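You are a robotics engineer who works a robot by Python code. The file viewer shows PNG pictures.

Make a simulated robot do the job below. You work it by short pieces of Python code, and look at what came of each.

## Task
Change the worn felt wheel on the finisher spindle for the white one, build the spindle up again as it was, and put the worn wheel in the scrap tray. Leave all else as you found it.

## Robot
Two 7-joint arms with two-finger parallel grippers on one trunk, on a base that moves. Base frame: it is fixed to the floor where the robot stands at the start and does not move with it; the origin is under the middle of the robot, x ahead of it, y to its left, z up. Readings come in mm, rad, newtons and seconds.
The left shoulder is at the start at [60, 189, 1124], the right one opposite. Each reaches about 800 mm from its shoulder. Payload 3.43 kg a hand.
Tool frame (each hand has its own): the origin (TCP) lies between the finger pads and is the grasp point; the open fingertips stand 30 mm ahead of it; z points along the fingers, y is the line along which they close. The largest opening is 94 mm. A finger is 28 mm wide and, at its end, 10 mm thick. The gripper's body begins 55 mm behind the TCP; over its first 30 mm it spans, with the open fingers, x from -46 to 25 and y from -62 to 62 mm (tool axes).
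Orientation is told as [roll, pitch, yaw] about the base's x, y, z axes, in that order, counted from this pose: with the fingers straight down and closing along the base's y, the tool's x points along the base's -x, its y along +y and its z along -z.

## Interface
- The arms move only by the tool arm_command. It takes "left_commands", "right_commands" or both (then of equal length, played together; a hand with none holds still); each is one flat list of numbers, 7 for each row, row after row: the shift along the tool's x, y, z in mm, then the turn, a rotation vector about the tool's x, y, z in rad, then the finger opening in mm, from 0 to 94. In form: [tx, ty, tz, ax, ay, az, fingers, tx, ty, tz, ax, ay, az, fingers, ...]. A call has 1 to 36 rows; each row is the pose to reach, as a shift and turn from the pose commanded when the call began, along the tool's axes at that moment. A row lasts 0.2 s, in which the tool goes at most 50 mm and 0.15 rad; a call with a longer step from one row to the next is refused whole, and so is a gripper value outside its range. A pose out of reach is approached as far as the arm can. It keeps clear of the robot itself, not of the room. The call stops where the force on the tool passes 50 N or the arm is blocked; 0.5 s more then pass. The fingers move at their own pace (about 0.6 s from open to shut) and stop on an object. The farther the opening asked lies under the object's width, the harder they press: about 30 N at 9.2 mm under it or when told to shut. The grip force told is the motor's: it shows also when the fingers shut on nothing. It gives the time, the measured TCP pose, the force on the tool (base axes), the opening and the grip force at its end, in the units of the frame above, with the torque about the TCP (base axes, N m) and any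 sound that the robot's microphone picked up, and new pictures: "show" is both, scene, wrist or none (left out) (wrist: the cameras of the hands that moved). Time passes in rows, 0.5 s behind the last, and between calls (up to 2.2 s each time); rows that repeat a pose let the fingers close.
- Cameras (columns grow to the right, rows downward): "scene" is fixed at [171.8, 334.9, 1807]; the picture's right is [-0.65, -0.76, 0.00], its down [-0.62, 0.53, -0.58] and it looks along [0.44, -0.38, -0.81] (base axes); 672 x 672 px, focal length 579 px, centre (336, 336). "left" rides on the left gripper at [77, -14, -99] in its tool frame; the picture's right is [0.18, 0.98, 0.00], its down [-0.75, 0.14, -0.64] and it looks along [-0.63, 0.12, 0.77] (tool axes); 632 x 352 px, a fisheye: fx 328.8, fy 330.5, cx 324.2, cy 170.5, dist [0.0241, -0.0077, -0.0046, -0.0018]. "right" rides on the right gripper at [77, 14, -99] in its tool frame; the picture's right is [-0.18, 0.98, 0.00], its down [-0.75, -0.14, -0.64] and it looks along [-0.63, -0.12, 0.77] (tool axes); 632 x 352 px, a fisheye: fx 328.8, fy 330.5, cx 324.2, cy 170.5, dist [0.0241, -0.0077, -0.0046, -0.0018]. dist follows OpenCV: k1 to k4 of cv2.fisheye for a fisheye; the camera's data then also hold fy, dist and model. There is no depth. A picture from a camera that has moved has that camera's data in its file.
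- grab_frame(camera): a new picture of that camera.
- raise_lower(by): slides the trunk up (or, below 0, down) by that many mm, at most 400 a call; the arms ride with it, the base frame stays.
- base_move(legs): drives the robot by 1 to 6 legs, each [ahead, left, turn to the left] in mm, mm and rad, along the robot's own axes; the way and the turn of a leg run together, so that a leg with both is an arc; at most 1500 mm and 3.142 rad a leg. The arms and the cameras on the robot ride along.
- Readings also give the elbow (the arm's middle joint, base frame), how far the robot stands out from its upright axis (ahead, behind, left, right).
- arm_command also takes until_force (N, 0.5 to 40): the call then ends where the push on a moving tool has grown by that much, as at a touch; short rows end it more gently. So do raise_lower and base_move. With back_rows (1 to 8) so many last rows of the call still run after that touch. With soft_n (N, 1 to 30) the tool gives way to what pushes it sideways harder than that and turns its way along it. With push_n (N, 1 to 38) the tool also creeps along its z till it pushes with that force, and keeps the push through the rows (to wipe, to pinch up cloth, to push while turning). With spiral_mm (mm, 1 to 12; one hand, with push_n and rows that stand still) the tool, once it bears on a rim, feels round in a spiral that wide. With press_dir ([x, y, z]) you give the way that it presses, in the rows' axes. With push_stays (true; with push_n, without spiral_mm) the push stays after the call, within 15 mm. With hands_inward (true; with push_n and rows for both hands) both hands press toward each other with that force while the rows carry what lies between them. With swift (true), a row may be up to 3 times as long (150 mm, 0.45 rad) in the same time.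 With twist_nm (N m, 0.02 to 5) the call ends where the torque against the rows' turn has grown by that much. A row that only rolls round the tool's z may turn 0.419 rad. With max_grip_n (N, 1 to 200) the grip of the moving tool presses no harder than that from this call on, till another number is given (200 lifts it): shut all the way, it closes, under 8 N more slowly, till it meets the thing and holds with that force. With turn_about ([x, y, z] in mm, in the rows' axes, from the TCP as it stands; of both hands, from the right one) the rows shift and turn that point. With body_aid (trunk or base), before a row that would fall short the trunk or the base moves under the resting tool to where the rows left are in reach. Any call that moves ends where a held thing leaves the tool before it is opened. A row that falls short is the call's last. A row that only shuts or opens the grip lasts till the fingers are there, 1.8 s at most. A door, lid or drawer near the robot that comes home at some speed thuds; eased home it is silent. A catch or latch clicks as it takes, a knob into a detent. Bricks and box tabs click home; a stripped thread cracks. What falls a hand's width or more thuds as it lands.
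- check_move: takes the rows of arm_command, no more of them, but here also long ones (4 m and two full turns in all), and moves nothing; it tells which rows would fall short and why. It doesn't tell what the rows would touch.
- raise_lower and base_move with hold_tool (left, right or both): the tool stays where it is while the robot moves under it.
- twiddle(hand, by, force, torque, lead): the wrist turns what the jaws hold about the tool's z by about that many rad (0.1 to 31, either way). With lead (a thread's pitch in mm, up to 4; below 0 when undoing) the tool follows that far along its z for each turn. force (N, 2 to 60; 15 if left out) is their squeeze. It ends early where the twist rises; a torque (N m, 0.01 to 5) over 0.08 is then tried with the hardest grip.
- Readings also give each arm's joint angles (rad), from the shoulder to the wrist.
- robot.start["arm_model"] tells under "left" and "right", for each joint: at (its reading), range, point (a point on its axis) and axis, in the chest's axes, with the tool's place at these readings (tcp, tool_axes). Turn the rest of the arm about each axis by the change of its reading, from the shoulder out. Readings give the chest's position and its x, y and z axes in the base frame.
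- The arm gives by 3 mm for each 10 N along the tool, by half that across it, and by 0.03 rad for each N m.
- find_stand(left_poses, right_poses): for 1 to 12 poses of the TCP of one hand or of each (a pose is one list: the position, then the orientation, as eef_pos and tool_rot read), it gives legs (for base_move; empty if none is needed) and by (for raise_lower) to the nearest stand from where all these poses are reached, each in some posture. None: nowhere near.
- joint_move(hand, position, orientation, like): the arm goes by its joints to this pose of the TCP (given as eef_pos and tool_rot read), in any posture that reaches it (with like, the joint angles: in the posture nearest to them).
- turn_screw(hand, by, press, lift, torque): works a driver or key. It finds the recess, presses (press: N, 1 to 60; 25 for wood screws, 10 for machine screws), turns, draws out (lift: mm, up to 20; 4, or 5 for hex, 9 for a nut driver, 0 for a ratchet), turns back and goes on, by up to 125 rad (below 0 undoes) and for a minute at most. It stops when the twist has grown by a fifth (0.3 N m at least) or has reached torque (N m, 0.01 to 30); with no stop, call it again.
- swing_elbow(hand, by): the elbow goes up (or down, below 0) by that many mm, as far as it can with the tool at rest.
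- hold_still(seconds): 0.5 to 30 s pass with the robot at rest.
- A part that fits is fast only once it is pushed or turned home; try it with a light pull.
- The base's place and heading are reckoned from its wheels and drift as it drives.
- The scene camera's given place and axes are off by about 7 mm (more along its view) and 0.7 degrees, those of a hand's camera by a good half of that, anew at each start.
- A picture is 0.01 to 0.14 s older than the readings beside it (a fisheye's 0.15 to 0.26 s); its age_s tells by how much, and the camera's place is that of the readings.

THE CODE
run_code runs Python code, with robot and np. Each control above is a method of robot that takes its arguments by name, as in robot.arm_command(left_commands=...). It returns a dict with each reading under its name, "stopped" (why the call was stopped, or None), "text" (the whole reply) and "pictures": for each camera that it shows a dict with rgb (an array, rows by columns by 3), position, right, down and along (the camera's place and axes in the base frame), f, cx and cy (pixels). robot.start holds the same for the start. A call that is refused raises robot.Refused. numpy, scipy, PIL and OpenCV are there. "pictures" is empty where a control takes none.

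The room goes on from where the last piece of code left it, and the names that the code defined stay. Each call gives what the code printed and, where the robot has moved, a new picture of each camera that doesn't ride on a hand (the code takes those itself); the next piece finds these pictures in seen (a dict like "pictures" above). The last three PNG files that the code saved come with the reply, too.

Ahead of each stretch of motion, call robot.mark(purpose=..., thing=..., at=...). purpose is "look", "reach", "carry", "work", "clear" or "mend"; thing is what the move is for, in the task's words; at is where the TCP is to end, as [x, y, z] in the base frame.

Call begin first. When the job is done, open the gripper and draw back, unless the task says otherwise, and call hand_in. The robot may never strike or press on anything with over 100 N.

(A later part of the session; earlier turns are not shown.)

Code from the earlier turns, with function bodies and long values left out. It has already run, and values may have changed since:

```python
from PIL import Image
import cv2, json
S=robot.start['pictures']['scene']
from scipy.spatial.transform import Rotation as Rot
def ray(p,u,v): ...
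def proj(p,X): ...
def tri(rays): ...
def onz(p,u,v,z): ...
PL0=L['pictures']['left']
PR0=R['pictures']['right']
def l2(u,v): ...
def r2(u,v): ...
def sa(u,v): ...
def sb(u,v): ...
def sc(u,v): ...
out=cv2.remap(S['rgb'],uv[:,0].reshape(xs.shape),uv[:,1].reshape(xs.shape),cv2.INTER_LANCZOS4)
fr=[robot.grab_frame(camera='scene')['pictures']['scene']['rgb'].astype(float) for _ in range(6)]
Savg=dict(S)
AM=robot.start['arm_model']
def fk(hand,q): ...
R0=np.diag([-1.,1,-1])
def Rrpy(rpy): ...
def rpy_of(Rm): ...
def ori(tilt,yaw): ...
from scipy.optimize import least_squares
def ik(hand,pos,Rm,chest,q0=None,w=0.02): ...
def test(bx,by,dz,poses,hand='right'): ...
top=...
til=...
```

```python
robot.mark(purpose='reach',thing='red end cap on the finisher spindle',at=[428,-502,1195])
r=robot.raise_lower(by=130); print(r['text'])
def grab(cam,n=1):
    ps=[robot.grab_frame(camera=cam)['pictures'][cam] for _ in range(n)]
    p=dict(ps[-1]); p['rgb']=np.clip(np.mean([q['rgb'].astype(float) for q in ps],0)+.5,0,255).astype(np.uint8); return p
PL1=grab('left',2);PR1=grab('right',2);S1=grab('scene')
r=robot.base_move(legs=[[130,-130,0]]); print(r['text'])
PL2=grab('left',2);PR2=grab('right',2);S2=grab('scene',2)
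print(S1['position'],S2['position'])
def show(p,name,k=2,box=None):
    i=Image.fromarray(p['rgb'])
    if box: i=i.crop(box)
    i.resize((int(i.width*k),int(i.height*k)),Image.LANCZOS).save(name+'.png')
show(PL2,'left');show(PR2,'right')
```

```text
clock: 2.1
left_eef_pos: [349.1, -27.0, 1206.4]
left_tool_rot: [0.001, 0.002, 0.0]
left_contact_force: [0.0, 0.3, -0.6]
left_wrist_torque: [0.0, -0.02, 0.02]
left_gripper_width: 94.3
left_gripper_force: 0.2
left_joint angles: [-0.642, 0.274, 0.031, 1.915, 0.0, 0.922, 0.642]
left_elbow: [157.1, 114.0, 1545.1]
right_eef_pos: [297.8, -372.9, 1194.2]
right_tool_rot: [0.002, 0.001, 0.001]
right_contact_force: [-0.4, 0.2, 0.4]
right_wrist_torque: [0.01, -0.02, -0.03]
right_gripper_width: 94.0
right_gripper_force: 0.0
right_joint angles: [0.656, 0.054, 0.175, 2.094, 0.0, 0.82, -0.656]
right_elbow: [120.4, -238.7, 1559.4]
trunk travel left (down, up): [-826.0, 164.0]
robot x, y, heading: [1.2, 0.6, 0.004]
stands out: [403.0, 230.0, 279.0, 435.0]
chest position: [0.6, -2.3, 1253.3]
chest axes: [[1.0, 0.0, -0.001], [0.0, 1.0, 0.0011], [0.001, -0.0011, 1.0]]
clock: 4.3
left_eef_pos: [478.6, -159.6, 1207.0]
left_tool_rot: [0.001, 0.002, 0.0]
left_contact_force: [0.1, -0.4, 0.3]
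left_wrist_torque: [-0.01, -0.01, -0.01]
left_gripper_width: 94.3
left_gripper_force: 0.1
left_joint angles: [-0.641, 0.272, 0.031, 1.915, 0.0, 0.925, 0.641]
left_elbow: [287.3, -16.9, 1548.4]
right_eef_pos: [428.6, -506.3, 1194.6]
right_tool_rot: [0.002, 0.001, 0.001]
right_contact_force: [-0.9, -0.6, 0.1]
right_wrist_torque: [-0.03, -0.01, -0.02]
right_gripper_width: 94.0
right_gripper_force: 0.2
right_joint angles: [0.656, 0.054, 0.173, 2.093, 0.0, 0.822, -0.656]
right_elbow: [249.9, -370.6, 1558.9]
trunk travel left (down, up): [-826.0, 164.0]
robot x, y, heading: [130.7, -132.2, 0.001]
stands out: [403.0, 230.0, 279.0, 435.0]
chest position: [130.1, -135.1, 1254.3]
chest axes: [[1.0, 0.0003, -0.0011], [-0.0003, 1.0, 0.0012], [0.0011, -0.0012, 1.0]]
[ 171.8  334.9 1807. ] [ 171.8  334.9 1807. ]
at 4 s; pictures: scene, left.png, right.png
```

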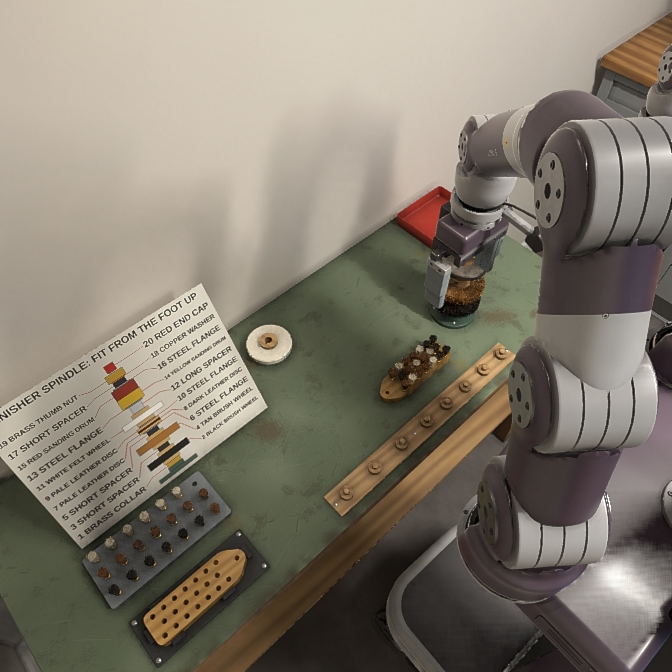

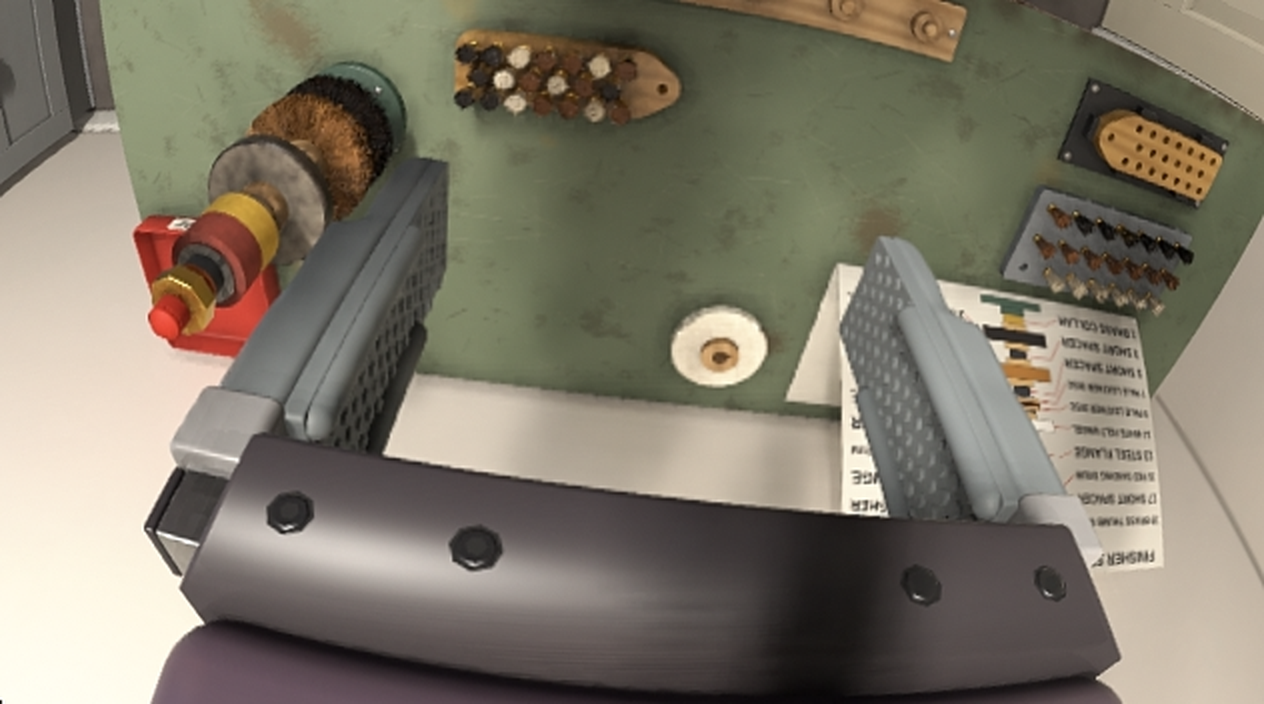

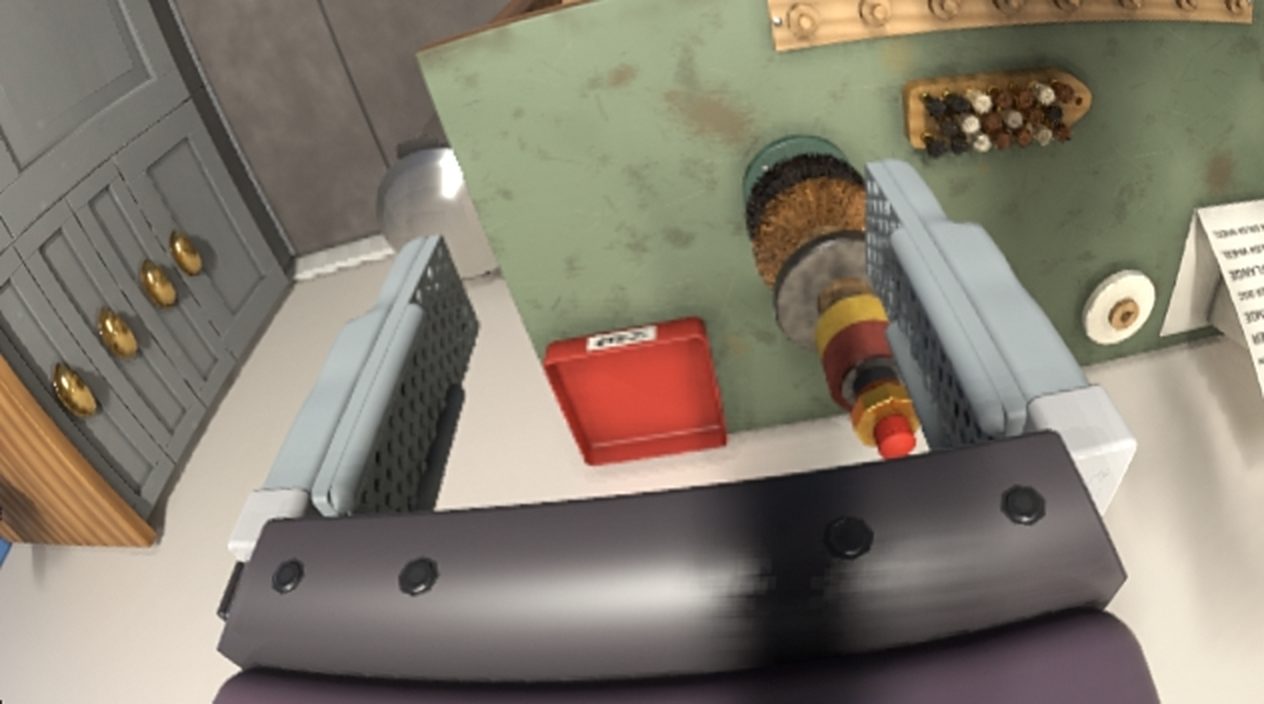

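```python
def rr(p,u,v,k=2,box=(0,0)): return ray(p,box[0]+(u+.5)/k-.5,box[1]+(v+.5)/k-.5)
print('cap top',tri([rr(PL2,165,322),rr(PR2,897,443),l2(4,575)]))
print('white hub',tri([rr(PL2,720,356),rr(PR2,1125,315)]),tri([rr(PL2,720,356),rr(PR2,1125,315),ray(S,268.5,340)]))
print('brush hole',tri([rr(PL2,662,89),rr(PR2,1078,101),l2(457,282)]))
print('screw',tri([rr(PR2,777,21),r2(641,269)]))
def camtool(hand):
    s=1 if hand=='right' else -1
    al=np.array([-0.6305,-0.1188*s,0.767]);al/=np.linalg.norm(al)
    ri=np.array([-0.185*s,0.9827,0]);ri-=al*(ri@al);ri/=np.linalg.norm(ri)
    return dict(position=np.array([77.,14*s,-99]),right=ri,down=np.cross(al,ri),along=al,f=328.8,fy=330.5,cx=324.2,cy=170.5,dist=PR0['dist'])
CT={h:camtool(h) for h in('left','right')}
print(CT['right'])
def overlay(p,pts,name,k=2,box=None,cam=None,cols=None,rad=1):
    i=Image.fromarray(p['rgb'])
    box=box or (0,0,i.width,i.height)
    i=i.crop(box);a=np.array(i.resize((int(i.width*k),int(i.height*k)),Image.BICUBIC))
    for j,P in enumerate(pts):
        uv=(proj(cam or p,P)-box[:2]+.5)*k-.5
        c=(cols or [(0,255,0),(0,255,255),(255,0,255),(0,0,255),(255,255,255)]);c=c[j%len(c)]
        for u,v in uv:
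            if abs(u)<1e4 and abs(v)<1e4: cv2.circle(a,(int(round(u)),int(round(v))),rad,c,-1)
    Image.fromarray(a).save(name+'.png')
def seg(a,b,n=15): return np.linspace(a,b,n)
pts=[]
for y in(-47,47):
    pts.append(np.vstack([seg([14,y,-40],[14,y,30]),seg([14,y,30],[-14,y,30],8),seg([-14,y,30],[-14,y,-40])]))
overlay(PR2,pts,'a',k=6,box=(130,100,280,270),cam=CT['right'],rad=2)
overlay(PR2,pts,'b',k=6,box=(410,60,560,240),cam=CT['right'],rad=2)
```

```text
cap top (array([ 632. , -404.9, 1066.7]), [0.4, 0.2, 0.2])
white hub (array([830. , -15.9, 787.2]), [0.4, 0.4]) (array([819.8, -20.3, 793. ]), [4.9, 3.9, 7.7])
brush hole (array([ 566.1, -132.4,  778.4]), [1.6, 0.7, 1.3])
screw (array([ 476.5, -411.2,  772. ]), [0.1, 0.1])
{'position': array([ 77.,  14., -99.]), 'right': array([-0.2,  1. ,  0. ]), 'down': array([-0.8, -0.1, -0.6]), 'along': array([-0.6, -0.1,  0.8]), 'f': 328.8, 'fy': 330.5, 'cx': 324.2, 'cy': 170.5, 'dist': array([ 0., -0., -0., -0.])}
at 4 s; pictures: a.png, b.png
```

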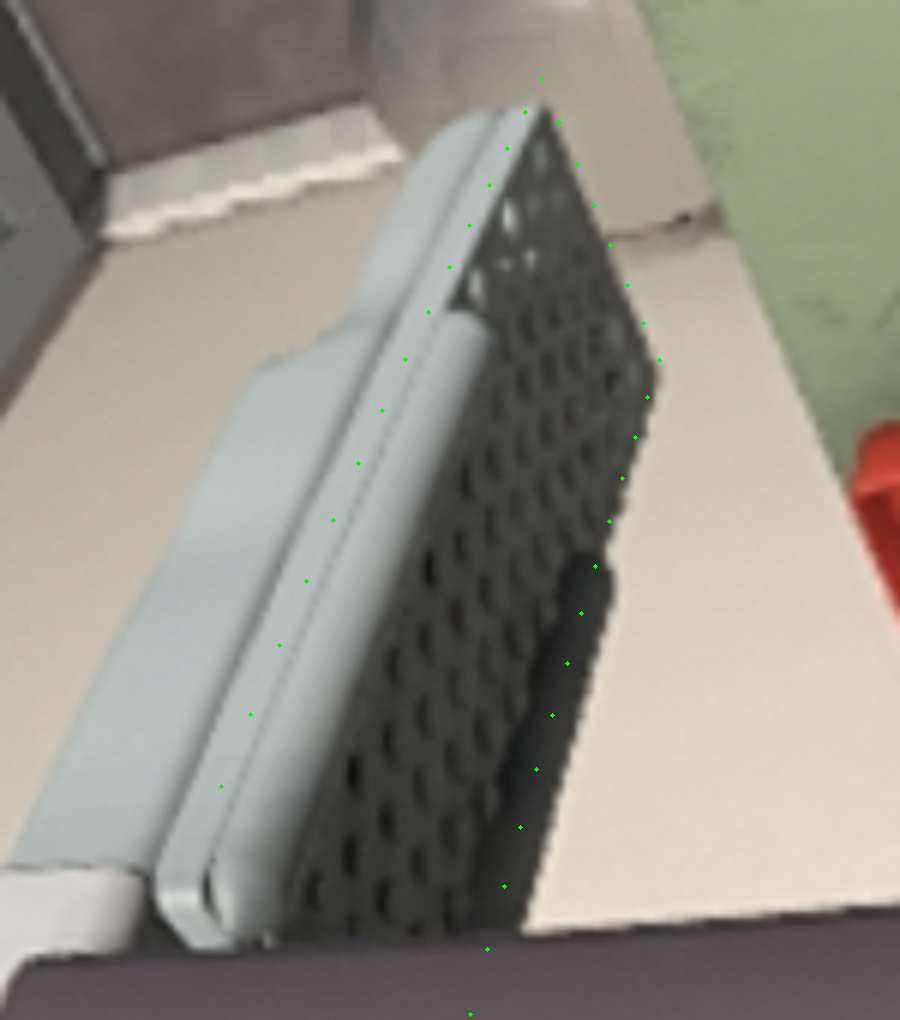

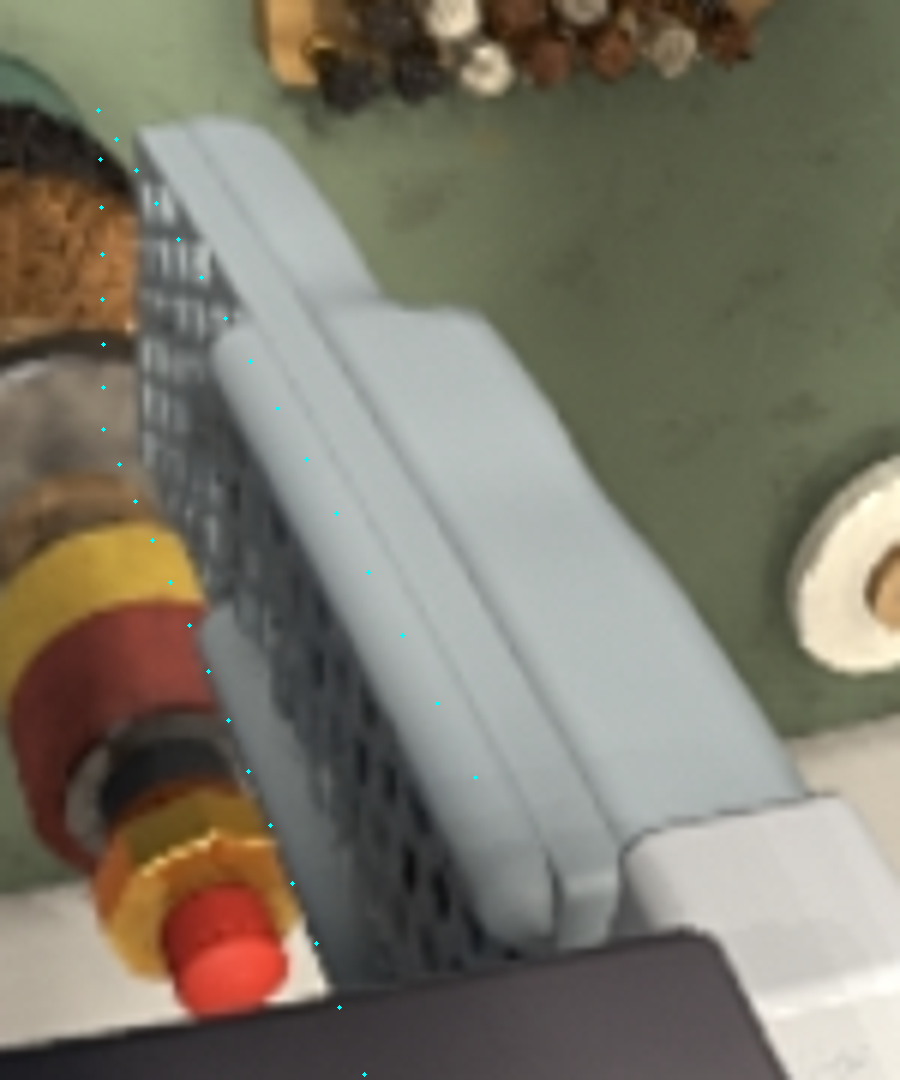

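```python
from scipy.spatial.transform import Slerp
CMD={'left':[np.array([478.7,-159.8,1207.]),Rrpy([0,0,0]),94.],'right':[np.array([428.3,-505.8,1194.5]),Rrpy([0,0,0]),94.]}
def plan(hand,wps,vmax=220,acc=450,blend=40,wmax=0.68,start=None,nrows=None):
    """wps: list of dict(p,R,g,v,b). returns list of (p,R,g) per row"""
    p0,Rc,g0=start or CMD[hand]
    P=[np.array(p0,float)];Rs=[Rc];G=[g0];V=[];B=[0]
    for w in wps:
        P.append(np.array(w.get('p',P[-1]),float));Rs.append(w.get('R',Rs[-1]));G.append(w.get('g',G[-1]));V.append(w.get('v',vmax));B.append(w.get('b',blend))
    n=len(V);N=240
    u=np.linspace(0,n,n*N+1);i=np.minimum(u.astype(int),n-1);f=u-i
    P=np.array(P);X=P[i]+(P[i+1]-P[i])*f[:,None]
    Ls=np.linalg.norm(np.diff(P,axis=0),axis=1)
    for k in range(1,n):
        if B[k]<=0 or Ls[k-1]<1e-6 or Ls[k]<1e-6: continue
        a=min(B[k]/Ls[k-1],0.5 if k>1 else .999);b=min(B[k]/Ls[k],0.5 if k<n-1 else .999)
        m=(u>=k-a)&(u<=k+b);s=np.where(u[m]<k,.5*(u[m]-(k-a))/a,.5+.5*(u[m]-k)/b)[:,None]
        A=P[k]+(P[k-1]-P[k])*a;C=P[k]+(P[k+1]-P[k])*b
        X[m]=(1-s)**2*A+2*s*(1-s)*P[k]+s*s*C
    sl=Slerp(np.arange(n+1),Rot.from_matrix(np.array(Rs)));us=i+(0.5*f+0.5*f*f*(3-2*f));RR=sl(np.clip(us,0,n))
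    dl=np.linalg.norm(np.diff(X,axis=0),axis=1);da=(RR[:-1].inv()*RR[1:]).magnitude()
    ds=np.maximum(np.maximum(dl,da*vmax/wmax),1e-6)
    vl=np.array(V,float)[i[:-1]];v=np.r_[0,np.minimum(vl[1:],vl[:-1]),0]
    for k in range(1,len(v)): v[k]=min(v[k],np.sqrt(v[k-1]**2+2*acc*ds[k-1]))
    for k in range(len(v)-2,-1,-1): v[k]=min(v[k],np.sqrt(v[k+1]**2+2*acc*ds[k]))
    t=np.r_[0,np.cumsum(2*ds/np.maximum(v[:-1]+v[1:],1e-6))]
    m=nrows or max(1,int(np.ceil(t[-1]/0.2)))
    uu=np.interp(np.arange(1,m+1)/m*t[-1],t,u)
    out=[]
    for x in uu:
        j=min(int(x),n-1);ff=x-j
        out.append((np.array([np.interp(x,u,X[:,c]) for c in range(3)]),sl(min(n,j+.5*ff+.5*ff*ff*(3-2*ff))).as_matrix(),float(np.interp(x,np.arange(n+1),G))))
    return out
def rows_of(hand,tr):
    p0,Rc,_=CMD[hand];o=[]
    for p,Rm,g in tr:
        o+=list(Rc.T@(p-p0))+list(Rot.from_matrix(Rc.T@Rm).as_rotvec())+[float(np.clip(g,0,94))]
    return [float(x) for x in o]
LOG=[]
def brief(r,hands=('right',)):
    for h in hands:
        d=np.array(r[h+'_eef_pos'])-CMD[h][0]
        dr=Rot.from_matrix(Rrpy(r[h+'_tool_rot'])@CMD[h][1].T).as_rotvec()
        print(h,'t',r['clock'],'pos',r[h+'_eef_pos'],'err',d,'rerr(mrad)',dr*1000,'F',r[h+'_contact_force'],'T',r[h+'_wrist_torque'],'w',r[h+'_gripper_width'],'gf',r[h+'_gripper_force'],'stopped',r['stopped'])
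    std=('clock','left_','right_','trunk travel','robot x','stands out','chest ')
    for l in r['text'].split('\n'):
        if not l.startswith(std): print('  >',l)
def run(trs,quiet=False,**kw):
    global last
    args={h+'_commands':rows_of(h,tr) for h,tr in trs.items()}
    r=robot.arm_command(**args,**kw);last=r
    for h,tr in trs.items():
        if r['stopped']: CMD[h]=[np.array(r[h+'_eef_pos'],float),tr[-1][1] if np.allclose(tr[-1][1],CMD[h][1],atol=1e-6) else Rrpy(r[h+'_tool_rot']),tr[-1][2]]
        else: CMD[h]=[tr[-1][0].copy(),tr[-1][1].copy(),tr[-1][2]]
    LOG.append(r['text'])
    if not quiet: brief(r,tuple(trs))
    return r
def go(hand,wps,hold=0,pk={},**kw):
    tr=plan(hand,wps,**pk);tr+=[tr[-1]]*hold
    return run({hand:tr},**kw)
def chk(trs): print(robot.check_move(**{h+'_commands':rows_of(h,tr) for h,tr in trs.items()})['text'])
SP=np.array([632.,-405.])
trL=plan('left',[dict(p=[620,-90,1150],R=ori(28,-50),b=90),dict(p=[675,-170,1062],R=ori(53,-100))])
trR=plan('right',[dict(p=[628,-405,1135],g=60)],nrows=len(trL))
print(len(trL));chk({'left':trL,'right':trR})
print(ik('left',np.array([675,-170,1062.]),ori(53,-100),np.array([130,-135,1254.]),[-.2,.8,.3,1.2,1,-.9,0]))
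```

```text
17
left hand would fall short: row 15, 16, 17 (row 15: joint 6 at its end (1 is at the shoulder); short by 15.0 mm and 0.105 rad; another posture of the arm reaches the last pose; with body_aid the robot looks for a place from which the rows are in reach)
(array([-0.1,  1.1,  0.2,  1.1, -2.1, -1.2,  0.9]), np.float64(9.928119215712683e-05), np.float64(4.514408066874939e-06))
at 4 s; pictures: scene
```

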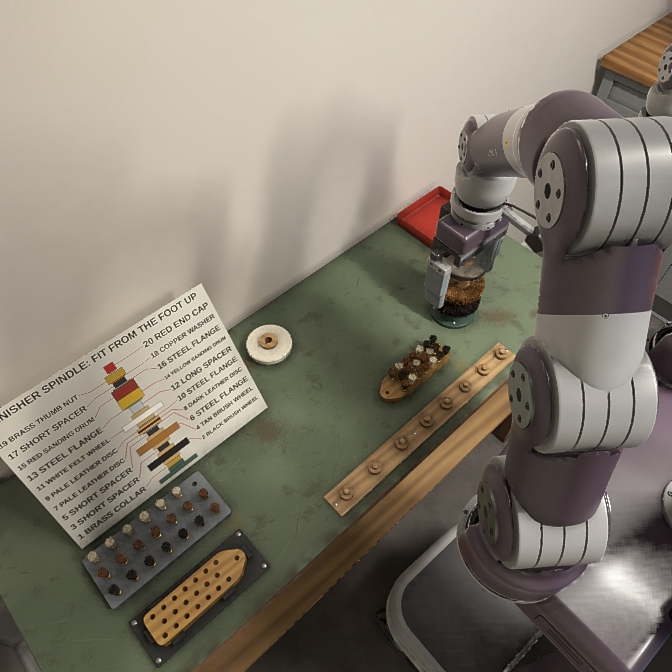

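```python
np.set_printoptions(precision=2)
for (p,t,y) in [([660,-165,1095],42,-92),([660,-165,1095],42,-80),([650,-165,1090],45,-75),([660,-165,1070],48,-85)]:
    trL=plan('left',[dict(p=p,R=ori(t,y))])
    print(p,t,y,len(trL));chk({'left':trL})
    print(ik('left',np.array(p,float),ori(t,y),np.array([130,-135,1254.])))
```

```text
[660, -165, 1095] 42 -92 16
every row is in reach
(array([-0.17,  0.83,  0.18,  1.37,  0.97,  0.93, -2.11]), np.float64(0.00014887164601107844), np.float64(1.168387403107711e-05))
[660, -165, 1095] 42 -80 14
every row is in reach
(array([-0.19,  0.47,  0.82,  1.04,  1.02,  0.82, -1.94]), np.float64(9.556157787187852e-05), np.float64(5.367867707633782e-06))
[650, -165, 1090] 45 -75 14
every row is in reach
(array([-0.19,  0.33,  1.07,  0.95,  1.14,  0.78, -1.97]), np.float64(0.0001166147103540503), np.float64(6.155539819766995e-06))
[660, -165, 1070] 48 -85 15
every row is in reach
(array([-0.15,  0.57,  0.86,  0.93,  1.12,  0.93, -2.12]), np.float64(9.470888594835513e-05), np.float64(5.230018171872528e-06))
at 4 s; pictures: scene
```

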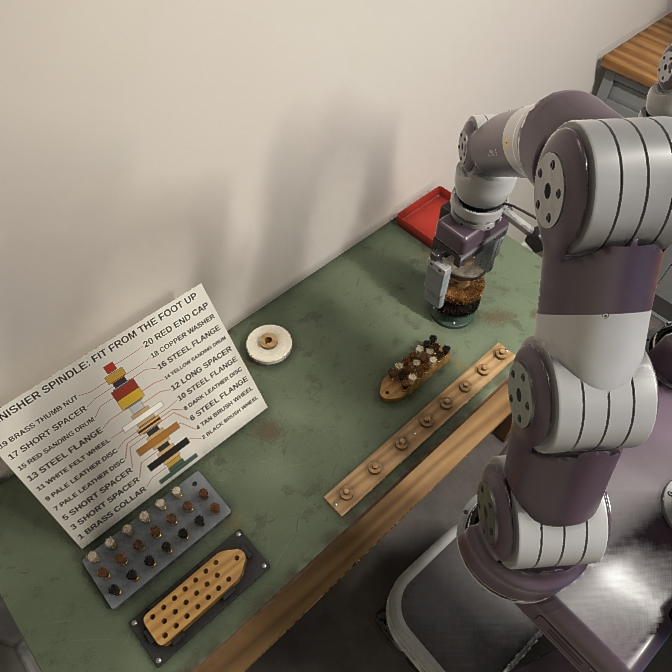

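```python
trL=plan('left',[dict(p=[660,-170,1080],R=ori(45,-90))])
trR=plan('right',[dict(p=[630,-405,1130],g=60)],nrows=len(trL))
chk({'left':trL,'right':trR})
robot.mark(purpose='reach',thing='red end cap on the finisher spindle',at=[630,-405,1130])
r=run({'left':trL,'right':trR})
def snap(hand,n=2):
    p=grab(hand,n);p['cmd']=(CMD[hand][0].copy(),CMD[hand][1].copy());p['hand']=hand;p['g']=CMD[hand][2];return p
PL3=snap('left');PR3=snap('right')
show(PL3,'left');show(PR3,'right')
```

```text
every row is in reach
left t 8.8 pos [658.3, -171.5, 1079.2] err [-1.7 -1.5 -0.8] rerr(mrad) [1.39 3.54 0.26] F [-0.4, -0.2, 0.7] T [-0.03, 0.0, 0.02] w 94.3 gf 0.1 stopped None
right t 8.8 pos [628.3, -403.5, 1130.1] err [-1.7  1.5  0.1] rerr(mrad) [ 1.01  7.   -2.  ] F [1.3, 0.9, 0.5] T [0.02, 0.0, 0.0] w 60.6 gf 0.0 stopped None
  > left joints allow a turn about the tool's z of: [0.873, -5.236]
  > right joints allow a turn about the tool's z of: [3.142, -2.793]
at 9 s; pictures: scene, left.png, right.png
```

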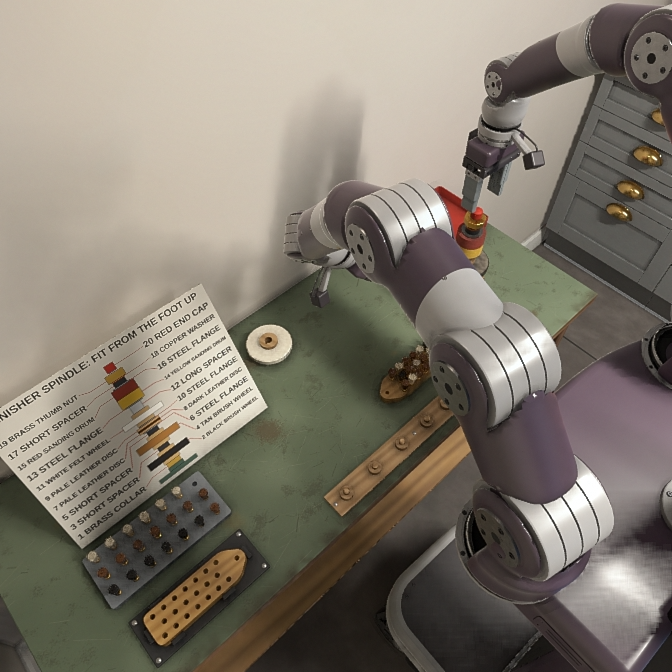

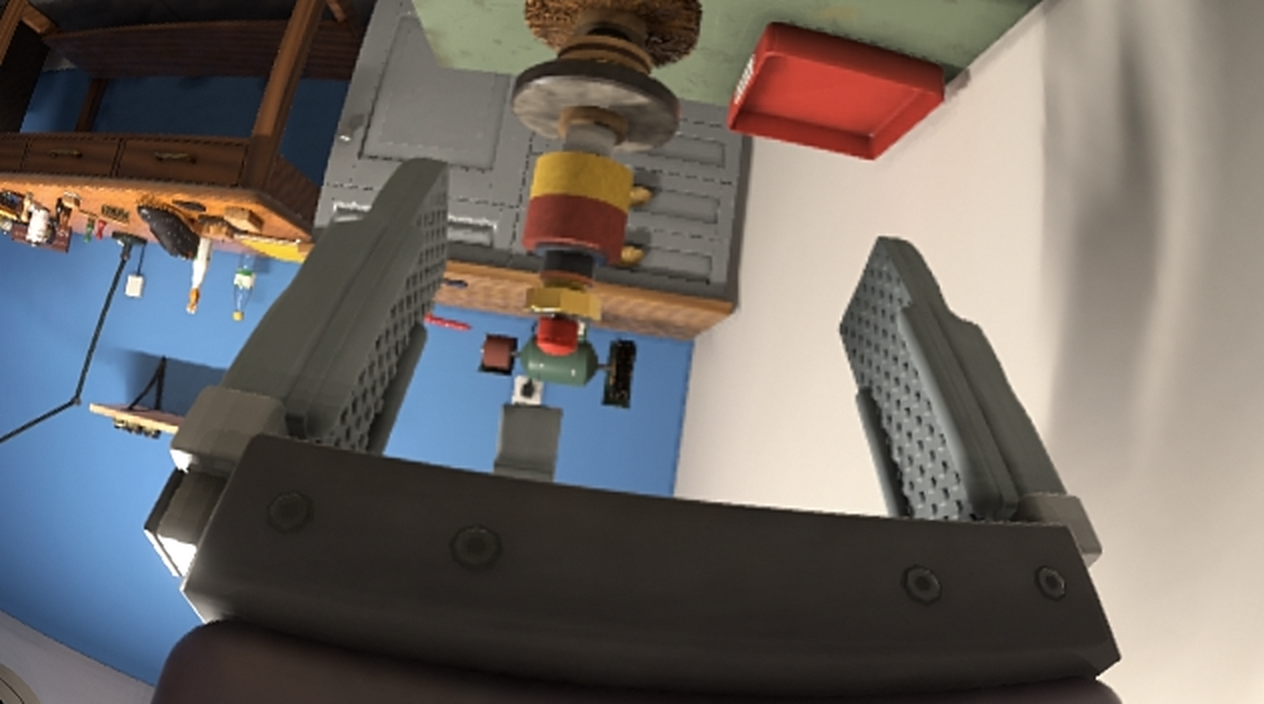

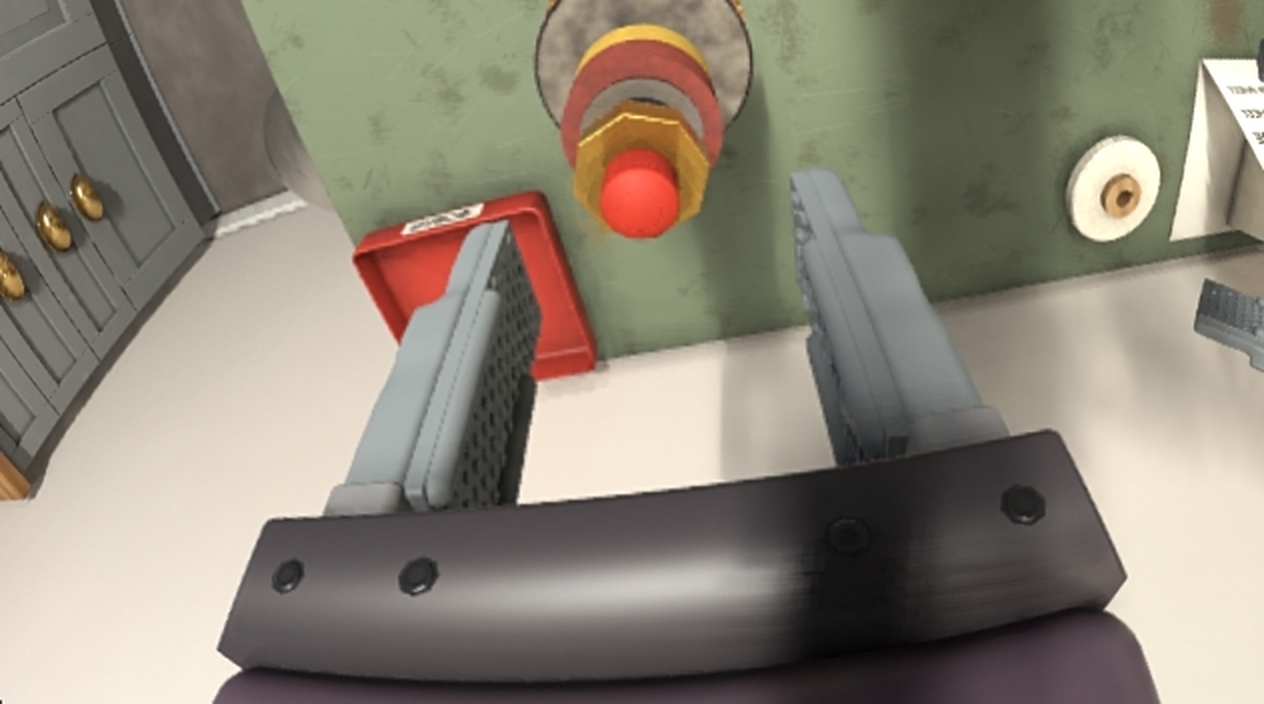

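```python
show(PR3,'a',k=6,box=(225,0,425,200))
i=Image.fromarray(PL3['rgb']).crop((230,0,350,250)).rotate(180).resize((600,1250),Image.LANCZOS);i.save('b.png')
print('cap top',tri([rr(PL2,165,322),rr(PR2,897,443),rr(PR3,641,202),rr(PL3,556,346)]))
print('R only',tri([rr(PR2,897,443),rr(PR3,641,202)]))
print(PR3['position'],PL3['position'],last['chest position'])
```

```text
cap top (array([ 633.42, -405.37, 1066.71]), [1.4, 1.0, 0.4, 2.1])
R only (array([ 633.1 , -405.27, 1066.6 ]), [0.7, 0.7])
[ 550.9 -388.2 1228.7] [ 642.   -46.5 1093.1] [130.5, -132.6, 1254.4]
at 9 s; pictures: a.png, b.png
```

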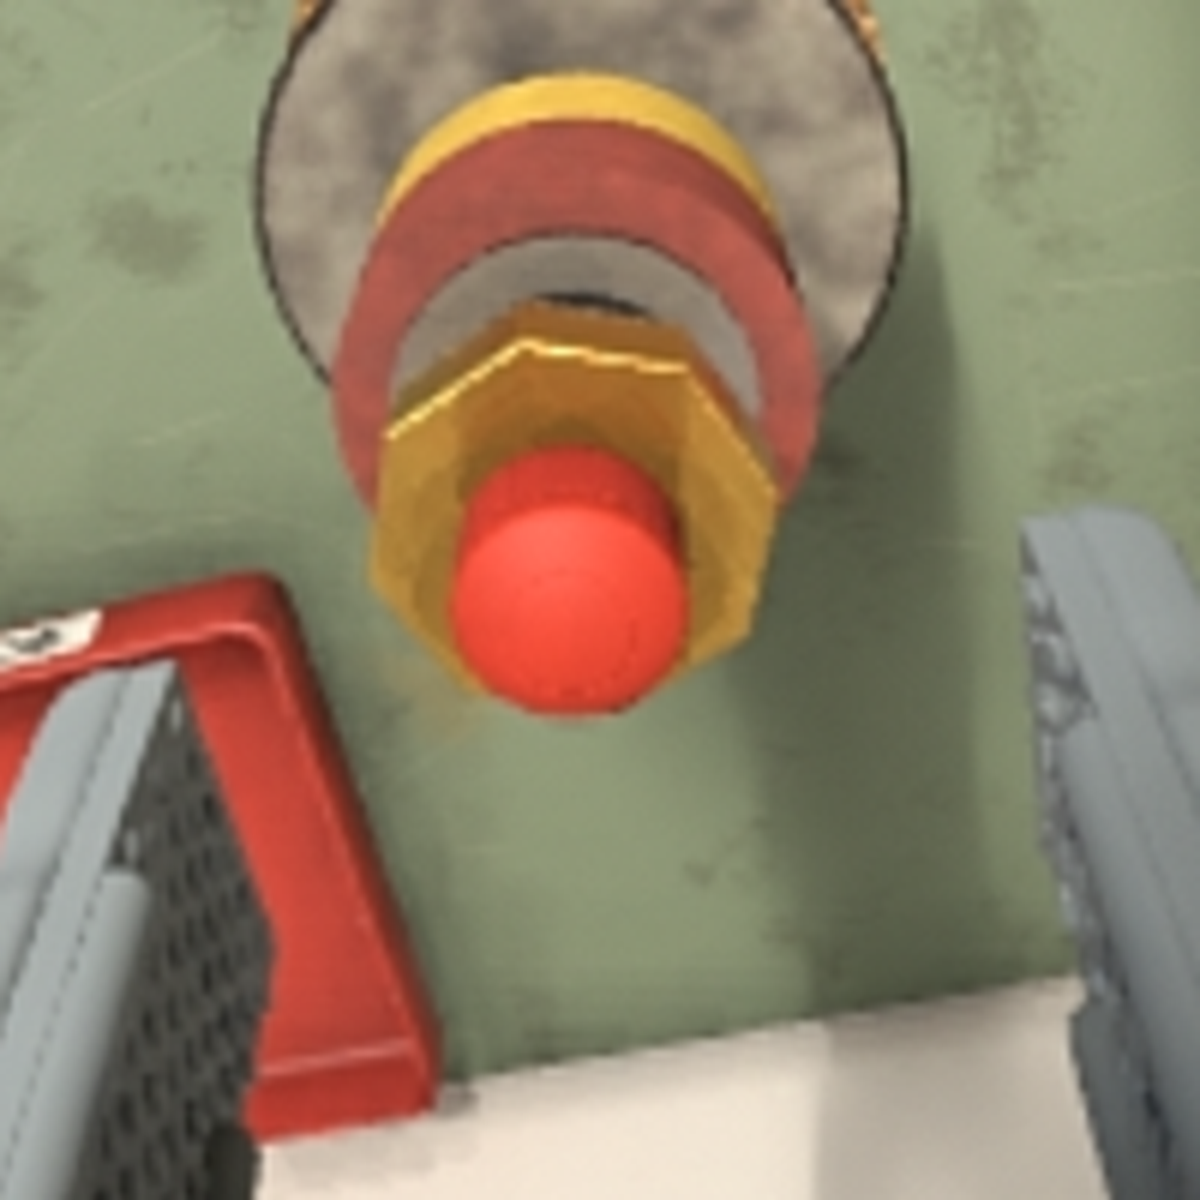

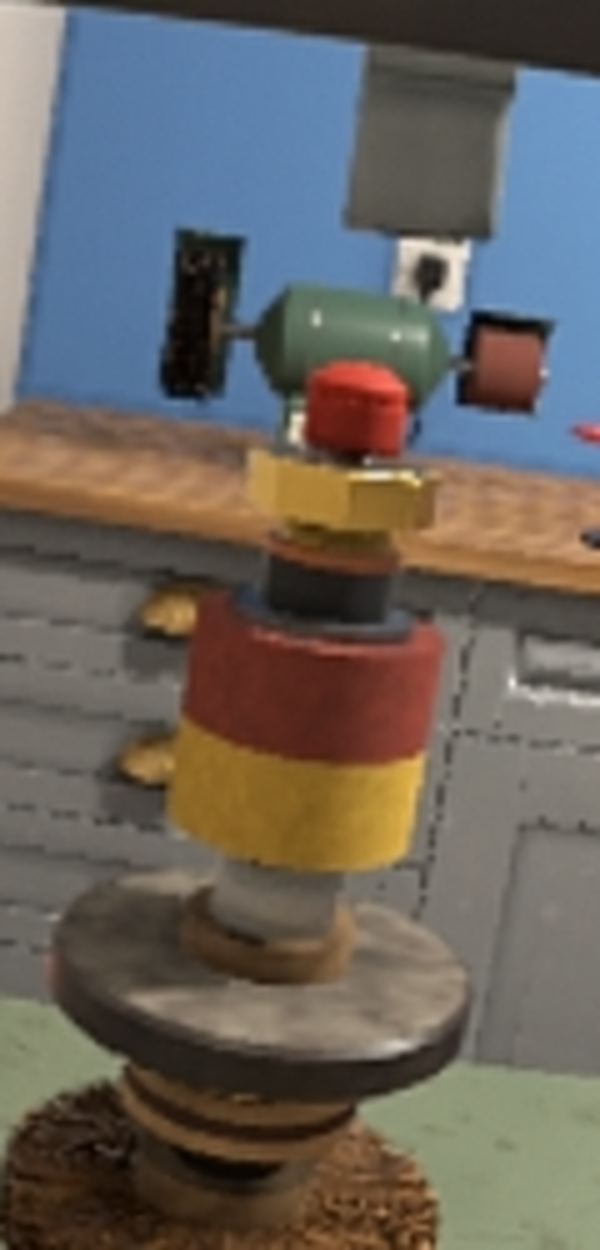

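```python
def px(u,v,k,box): return np.array([box[0]+(u+.5)/k-.5,box[1]+(v+.5)/k-.5])
FO=[(94,1,-1,px(545,102,6,(130,100))),(94,-1,-1,px(660,372,6,(130,100))),(94,1,1,px(135,132,6,(410,60))),(94,-1,1,px(141,465,6,(410,60))),
(60.6,1,-1,px(177,660,6,(225,0))),(60.6,-1,-1,px(274,940,6,(225,0))),(60.6,1,1,px(1022,520,6,(225,0))),(60.6,-1,1,px(1040,850,6,(225,0)))]
def camadj(c,x):
    c=dict(c);Rm=Rot.from_rotvec(x[3:6]).as_matrix();c['position']=c['position']+x[:3]
    for k in('right','down','along'): c[k]=Rm@c[k]
    return c
def fres(x):
    c=camadj(CT['right'],x);a,d,z=x[6:9];o=[]
    for w,sx,sy,uv in FO: o+=list((proj(c,[sx*a,sy*(w/2+d),z])[0]-uv)/(0.4 if sx>0 else 0.8))
    return np.r_[o,x[:3]/2.5,x[3:6]/.005,(a-13.5)/1,d/2,(z-30)/.7]
s=least_squares(fres,[0,0,0,0,0,0,13.5,0,30]);print(s.x,s.x[3:6]*1000,s.fun)
print(np.sqrt(np.diag(np.linalg.inv(s.jac.T@s.jac))))
XC={'right':s.x[:6].copy(),'left':np.zeros(6)}
def rect(p,c,name,zr=(880,1130),hw=70,k=5,cam=None):
    cam=cam or p
    d=np.r_[c-cam['position'][:2],0];d/=np.linalg.norm(d);e=np.array([d[1],-d[0],0])
    xs,zs=np.meshgrid(np.arange(-hw*k,hw*k)/k,zr[1]-np.arange(0,(zr[1]-zr[0])*k)/k)
    P=np.r_[c,0]+xs.reshape(-1,1)*e+zs.reshape(-1,1)*np.array([0,0,1.])
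    uv=proj(cam,P).astype(np.float32)
    o=cv2.remap(p['rgb'],uv[:,0].reshape(xs.shape),uv[:,1].reshape(xs.shape),cv2.INTER_CUBIC)
    for z in range(int(np.ceil(zr[0]/10)*10),zr[1]+1,10):
        y=int((zr[1]-z)*k);cv2.line(o,(0,y),(25,y),(0,255,0),1);cv2.line(o,(2*hw*k-25,y),(2*hw*k,y),(0,255,0),1);cv2.putText(o,str(z),(28,y+4),0,.4,(0,255,0),1)
    for x in range(-(hw//10)*10,hw+1,10): cv2.line(o,((x+hw)*k,0),((x+hw)*k,30 if x==0 else 12),(0,255,0),1)
    if name: Image.fromarray(o).save(name+'.png')
    return o
_=rect(PL3,np.array([633.3,-405.3]),'a')
```

```text
[ 1.11 -0.79  1.49  0.01  0.   -0.   14.01  1.06 29.88] [ 5.18  1.5  -2.83] [-0.18 -1.1   0.3   1.82  0.42  0.83 -1.01 -2.51 -0.34 -0.43  0.85  2.46 -0.37  0.76  0.64 -1.98  0.44 -0.31  0.59  1.04  0.3  -0.57  0.51  0.53 -0.17]
[0.91 0.7  1.26 0.   0.   0.   0.18 0.34 0.68]
at 9 s; pictures: a.png
```

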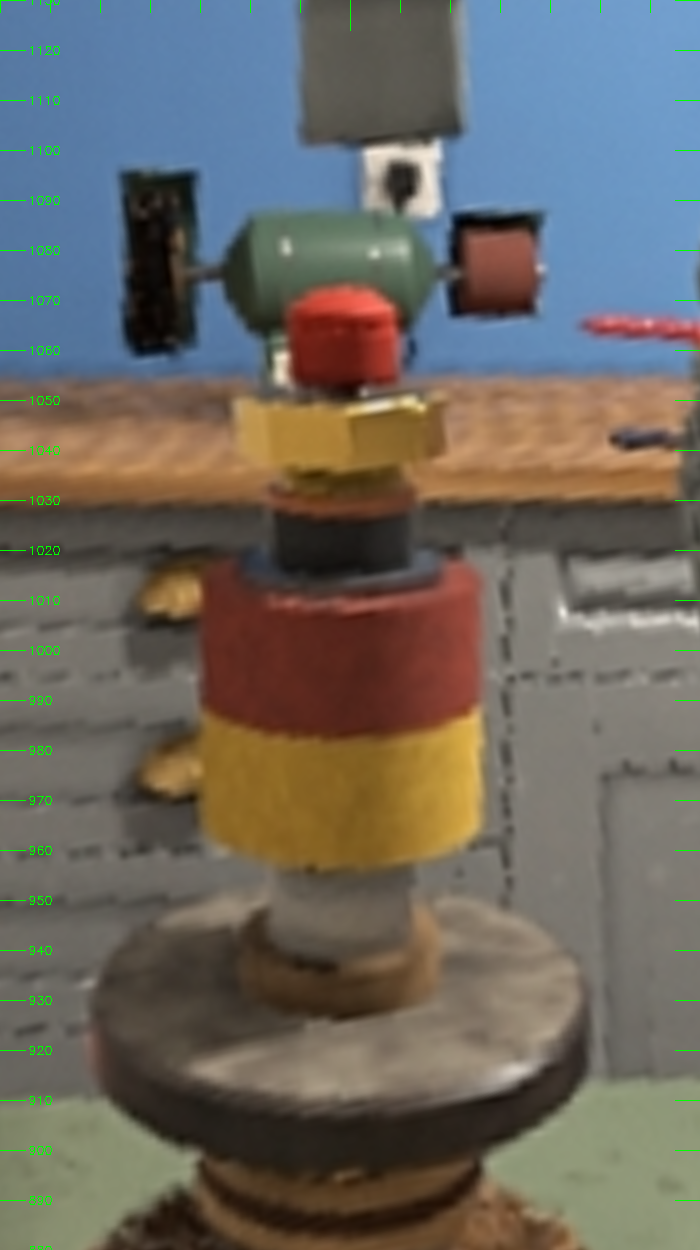

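```python
from scipy.ndimage import map_coordinates, gaussian_filter
def camw(p,pose=None):
    """calibrated camera in base frame; pose=(pos,R) of TCP; default from the picture's own data"""
    h=p.get('hand','right');c0=CT[h];c=camadj(c0,XC[h])
    if pose is None:
        A=np.c_[p['right'],p['down'],p['along']];B=np.c_[c0['right'],c0['down'],c0['along']]
        U,_,Vt=np.linalg.svd(A@B.T);Rm=U@Vt;pos=p['position']-Rm@c0['position']
    else: pos,Rm=pose
    o=dict(c);o['position']=pos+Rm@c['position']
    for k in('right','down','along'): o[k]=Rm@c[k]
    o['tcp']=pos;o['Rt']=Rm;o['rgb']=p['rgb'];return o
def circ(c,r,z,a0=0,a1=360,n=48):
    a=np.radians(np.linspace(a0,a1,n));return np.c_[c[0]+r*np.cos(a),c[1]+r*np.sin(a),np.full(n,z,float)]
def edges(cam,P,w=3.,sig=.6,thr=4):
    img=gaussian_filter(cam['rgb'].astype(float),(sig,sig,0))
    uv=proj(cam,P);t=np.gradient(uv,axis=0);t/=np.linalg.norm(t,axis=1)[:,None];nn=np.c_[t[:,1],-t[:,0]]
    s=np.arange(-w-.5,w+.51,.25);out=[]
    for j in range(len(uv)):
        pr=0
        for o in(-.7,0,.7):
            q=uv[j]+o*t[j]+s[:,None]*nn[j]
            pr=pr+np.stack([map_coordinates(img[...,c],[q[:,1],q[:,0]],order=1,mode='nearest') for c in range(3)],1)/3
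        g=np.linalg.norm(pr[4:]-pr[:-4],axis=1);ss=s[2:-2];k=int(np.argmax(g))
        if g[k]<thr or k==0 or k==len(g)-1 or not(1<uv[j,0]<630 and 1<uv[j,1]<350): continue
        m=(abs(ss-ss[k])<=.76);wg=np.maximum(g[m]-.6*g[k],0)
        out.append((j,uv[j]+nn[j]*(ss[m]@wg/wg.sum()),nn[j]))
    return out
def fitcirc(cam,c,r,z,arcs=((0,360),),free='xyr',w=4,it=3,n=30,thr=4):
    x=dict(x=c[0],y=c[1],r=r,z=z)
    def pts(x): return [circ((x['x'],x['y']),x['r'],x['z'],a,b,n) for a,b in arcs]
    for i in range(it):
        E=[edges(cam,P,w=max(1.5,w/(i+1)),thr=thr) for P in pts(x)]
        def f(v):
            y=dict(x);y.update(zip(free,v));o=[]
            for P,e in zip(pts(y),E):
                uv=proj(cam,P);o+=[(uv[j]-q)@nn for j,q,nn in e]
            return np.array(o)
        s=least_squares(f,[x[k] for k in free],loss='soft_l1',f_scale=.3);x.update(zip(free,s.x))
    x={k:round(float(v),2) for k,v in x.items()};x['rms']=round(float(np.sqrt(np.mean(s.fun**2))),2);x['n']=len(s.fun);return x
C3=camw(PR3);print(C3['tcp'])
c=(632.5,-404.5)
fits=[fitcirc(C3,c,11,1068,((-110,110),)),fitcirc(C3,c,28,1014.5,((60,110),(250,300))),fitcirc(C3,c,20,1017,((100,260),)),fitcirc(C3,c,28,988.5,((120,240),),free='xy'),fitcirc(C3,c,28,964,((130,230),),free='xy'),fitcirc(C3,c,50,931,((50,110),(250,310)))]
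for f in fits: print(f)
overlay(C3,[circ((f['x'],f['y']),f['r'],f['z']) for f in fits],'a',k=6,box=(225,0,425,140))
```

```text
[ 627.41 -402.02 1129.29]
{'x': 629.39, 'y': -406.04, 'r': 12.98, 'z': 1068.0, 'rms': 0.53, 'n': 21}
{'x': 638.55, 'y': -403.14, 'r': 27.52, 'z': 1014.5, 'rms': 0.65, 'n': 22}
{'x': 630.09, 'y': -405.97, 'r': 18.2, 'z': 1017.0, 'rms': 0.52, 'n': 21}
{'x': 632.74, 'y': -408.0, 'r': 28.0, 'z': 988.5, 'rms': 0.14, 'n': 30}
{'x': 632.64, 'y': -408.22, 'r': 28.0, 'z': 964.0, 'rms': 0.13, 'n': 30}
{'x': 632.46, 'y': -408.23, 'r': 50.15, 'z': 931.0, 'rms': 0.26, 'n': 43}
at 9 s; pictures: a.png
```

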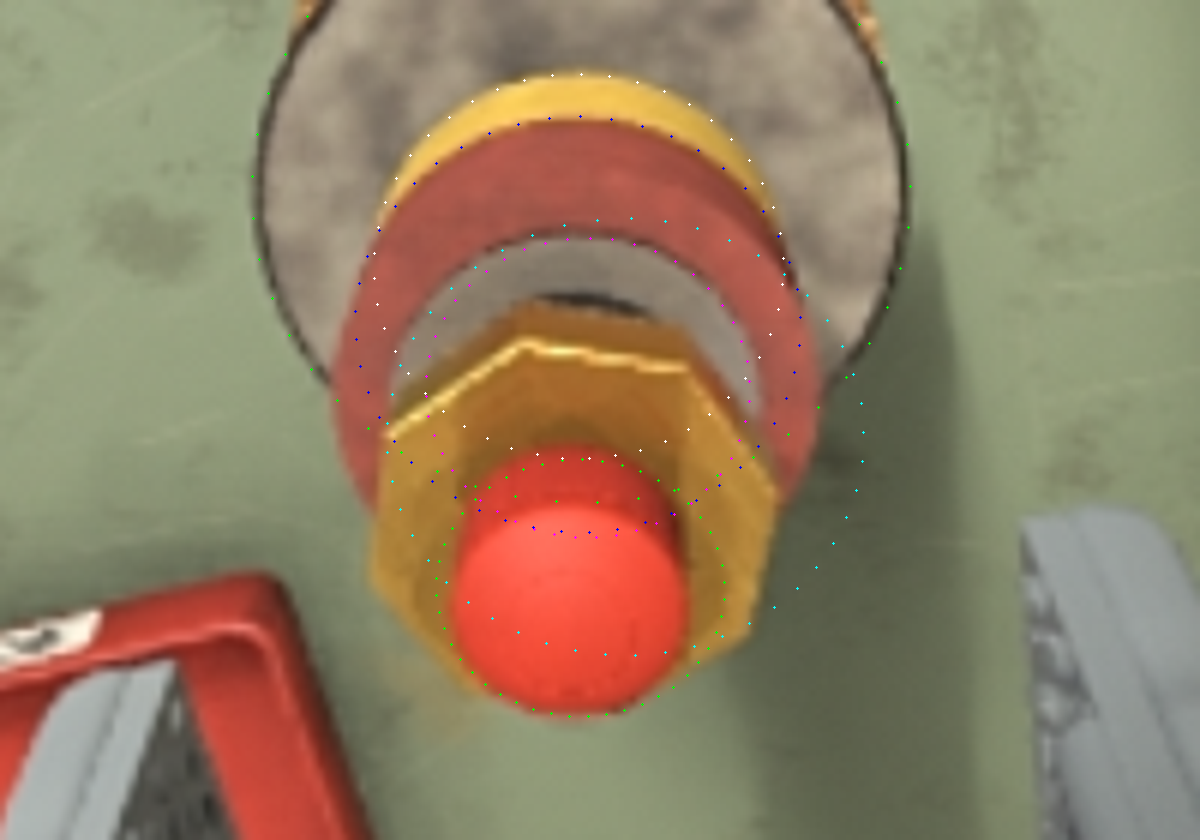

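```python
c=(632.6,-407.8)
fits=[fitcirc(C3,c,11,1068,((-100,100),),w=2.5,free='xy'),fitcirc(C3,c,11,1053,((110,250),),w=2.5,free='xy'),fitcirc(C3,c,28,1014.5,((60,100),(255,300)),w=2.5),fitcirc(C3,c,20,1016,((100,260),),w=2.5),fitcirc(C3,c,28,988.5,((120,240),),w=2.5,free='xyr')]
for f in fits: print(f,np.array([f['x'],f['y']])-C3['tcp'][:2])
overlay(C3,[circ((f['x'],f['y']),f['r'],f['z']) for f in fits],'a',k=6,box=(225,0,425,140))
V=np.array([onz(C3,*px(u,v,6,(225,0)),1049.3) for u,v in [(386,435),(525,342),(690,368),(778,490),(750,635),(372,578)]])[:,:2]
s=least_squares(lambda x:np.linalg.norm(V-x[:2],axis=1)-x[2],[632,-407,22]);print(s.x,s.fun,np.degrees(np.arctan2(*(V-s.x[:2]).T[::-1]))%45)
print(rpy_of(C3['Rt'])*1000)
for _ in range(2):
    q=snap('right',1);print(camw(q)['tcp'])
```

```text
{'x': 631.27, 'y': -407.39, 'r': 11.0, 'z': 1068.0, 'rms': 0.51, 'n': 29} [ 3.86 -5.37]
{'x': 632.46, 'y': -407.69, 'r': 11.0, 'z': 1053.0, 'rms': 0.33, 'n': 29} [ 5.05 -5.67]
{'x': 632.08, 'y': -407.76, 'r': 27.81, 'z': 1014.5, 'rms': 0.26, 'n': 55} [ 4.67 -5.74]
{'x': 632.92, 'y': -407.89, 'r': 21.13, 'z': 1016.0, 'rms': 0.26, 'n': 29} [ 5.51 -5.87]
{'x': 632.87, 'y': -408.0, 'r': 28.11, 'z': 988.5, 'rms': 0.14, 'n': 30} [ 5.46 -5.98]
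[ 632.47 -407.56   20.88] [ 0.18 -0.06  0.08 -0.2   0.17 -0.16] [3.04 1.65 2.36 3.88 2.86 2.02]
[ 2.42  4.87 -0.77]
[ 627.41 -402.02 1129.29]
[ 627.41 -402.02 1129.29]
at 9 s; pictures: a.png
```

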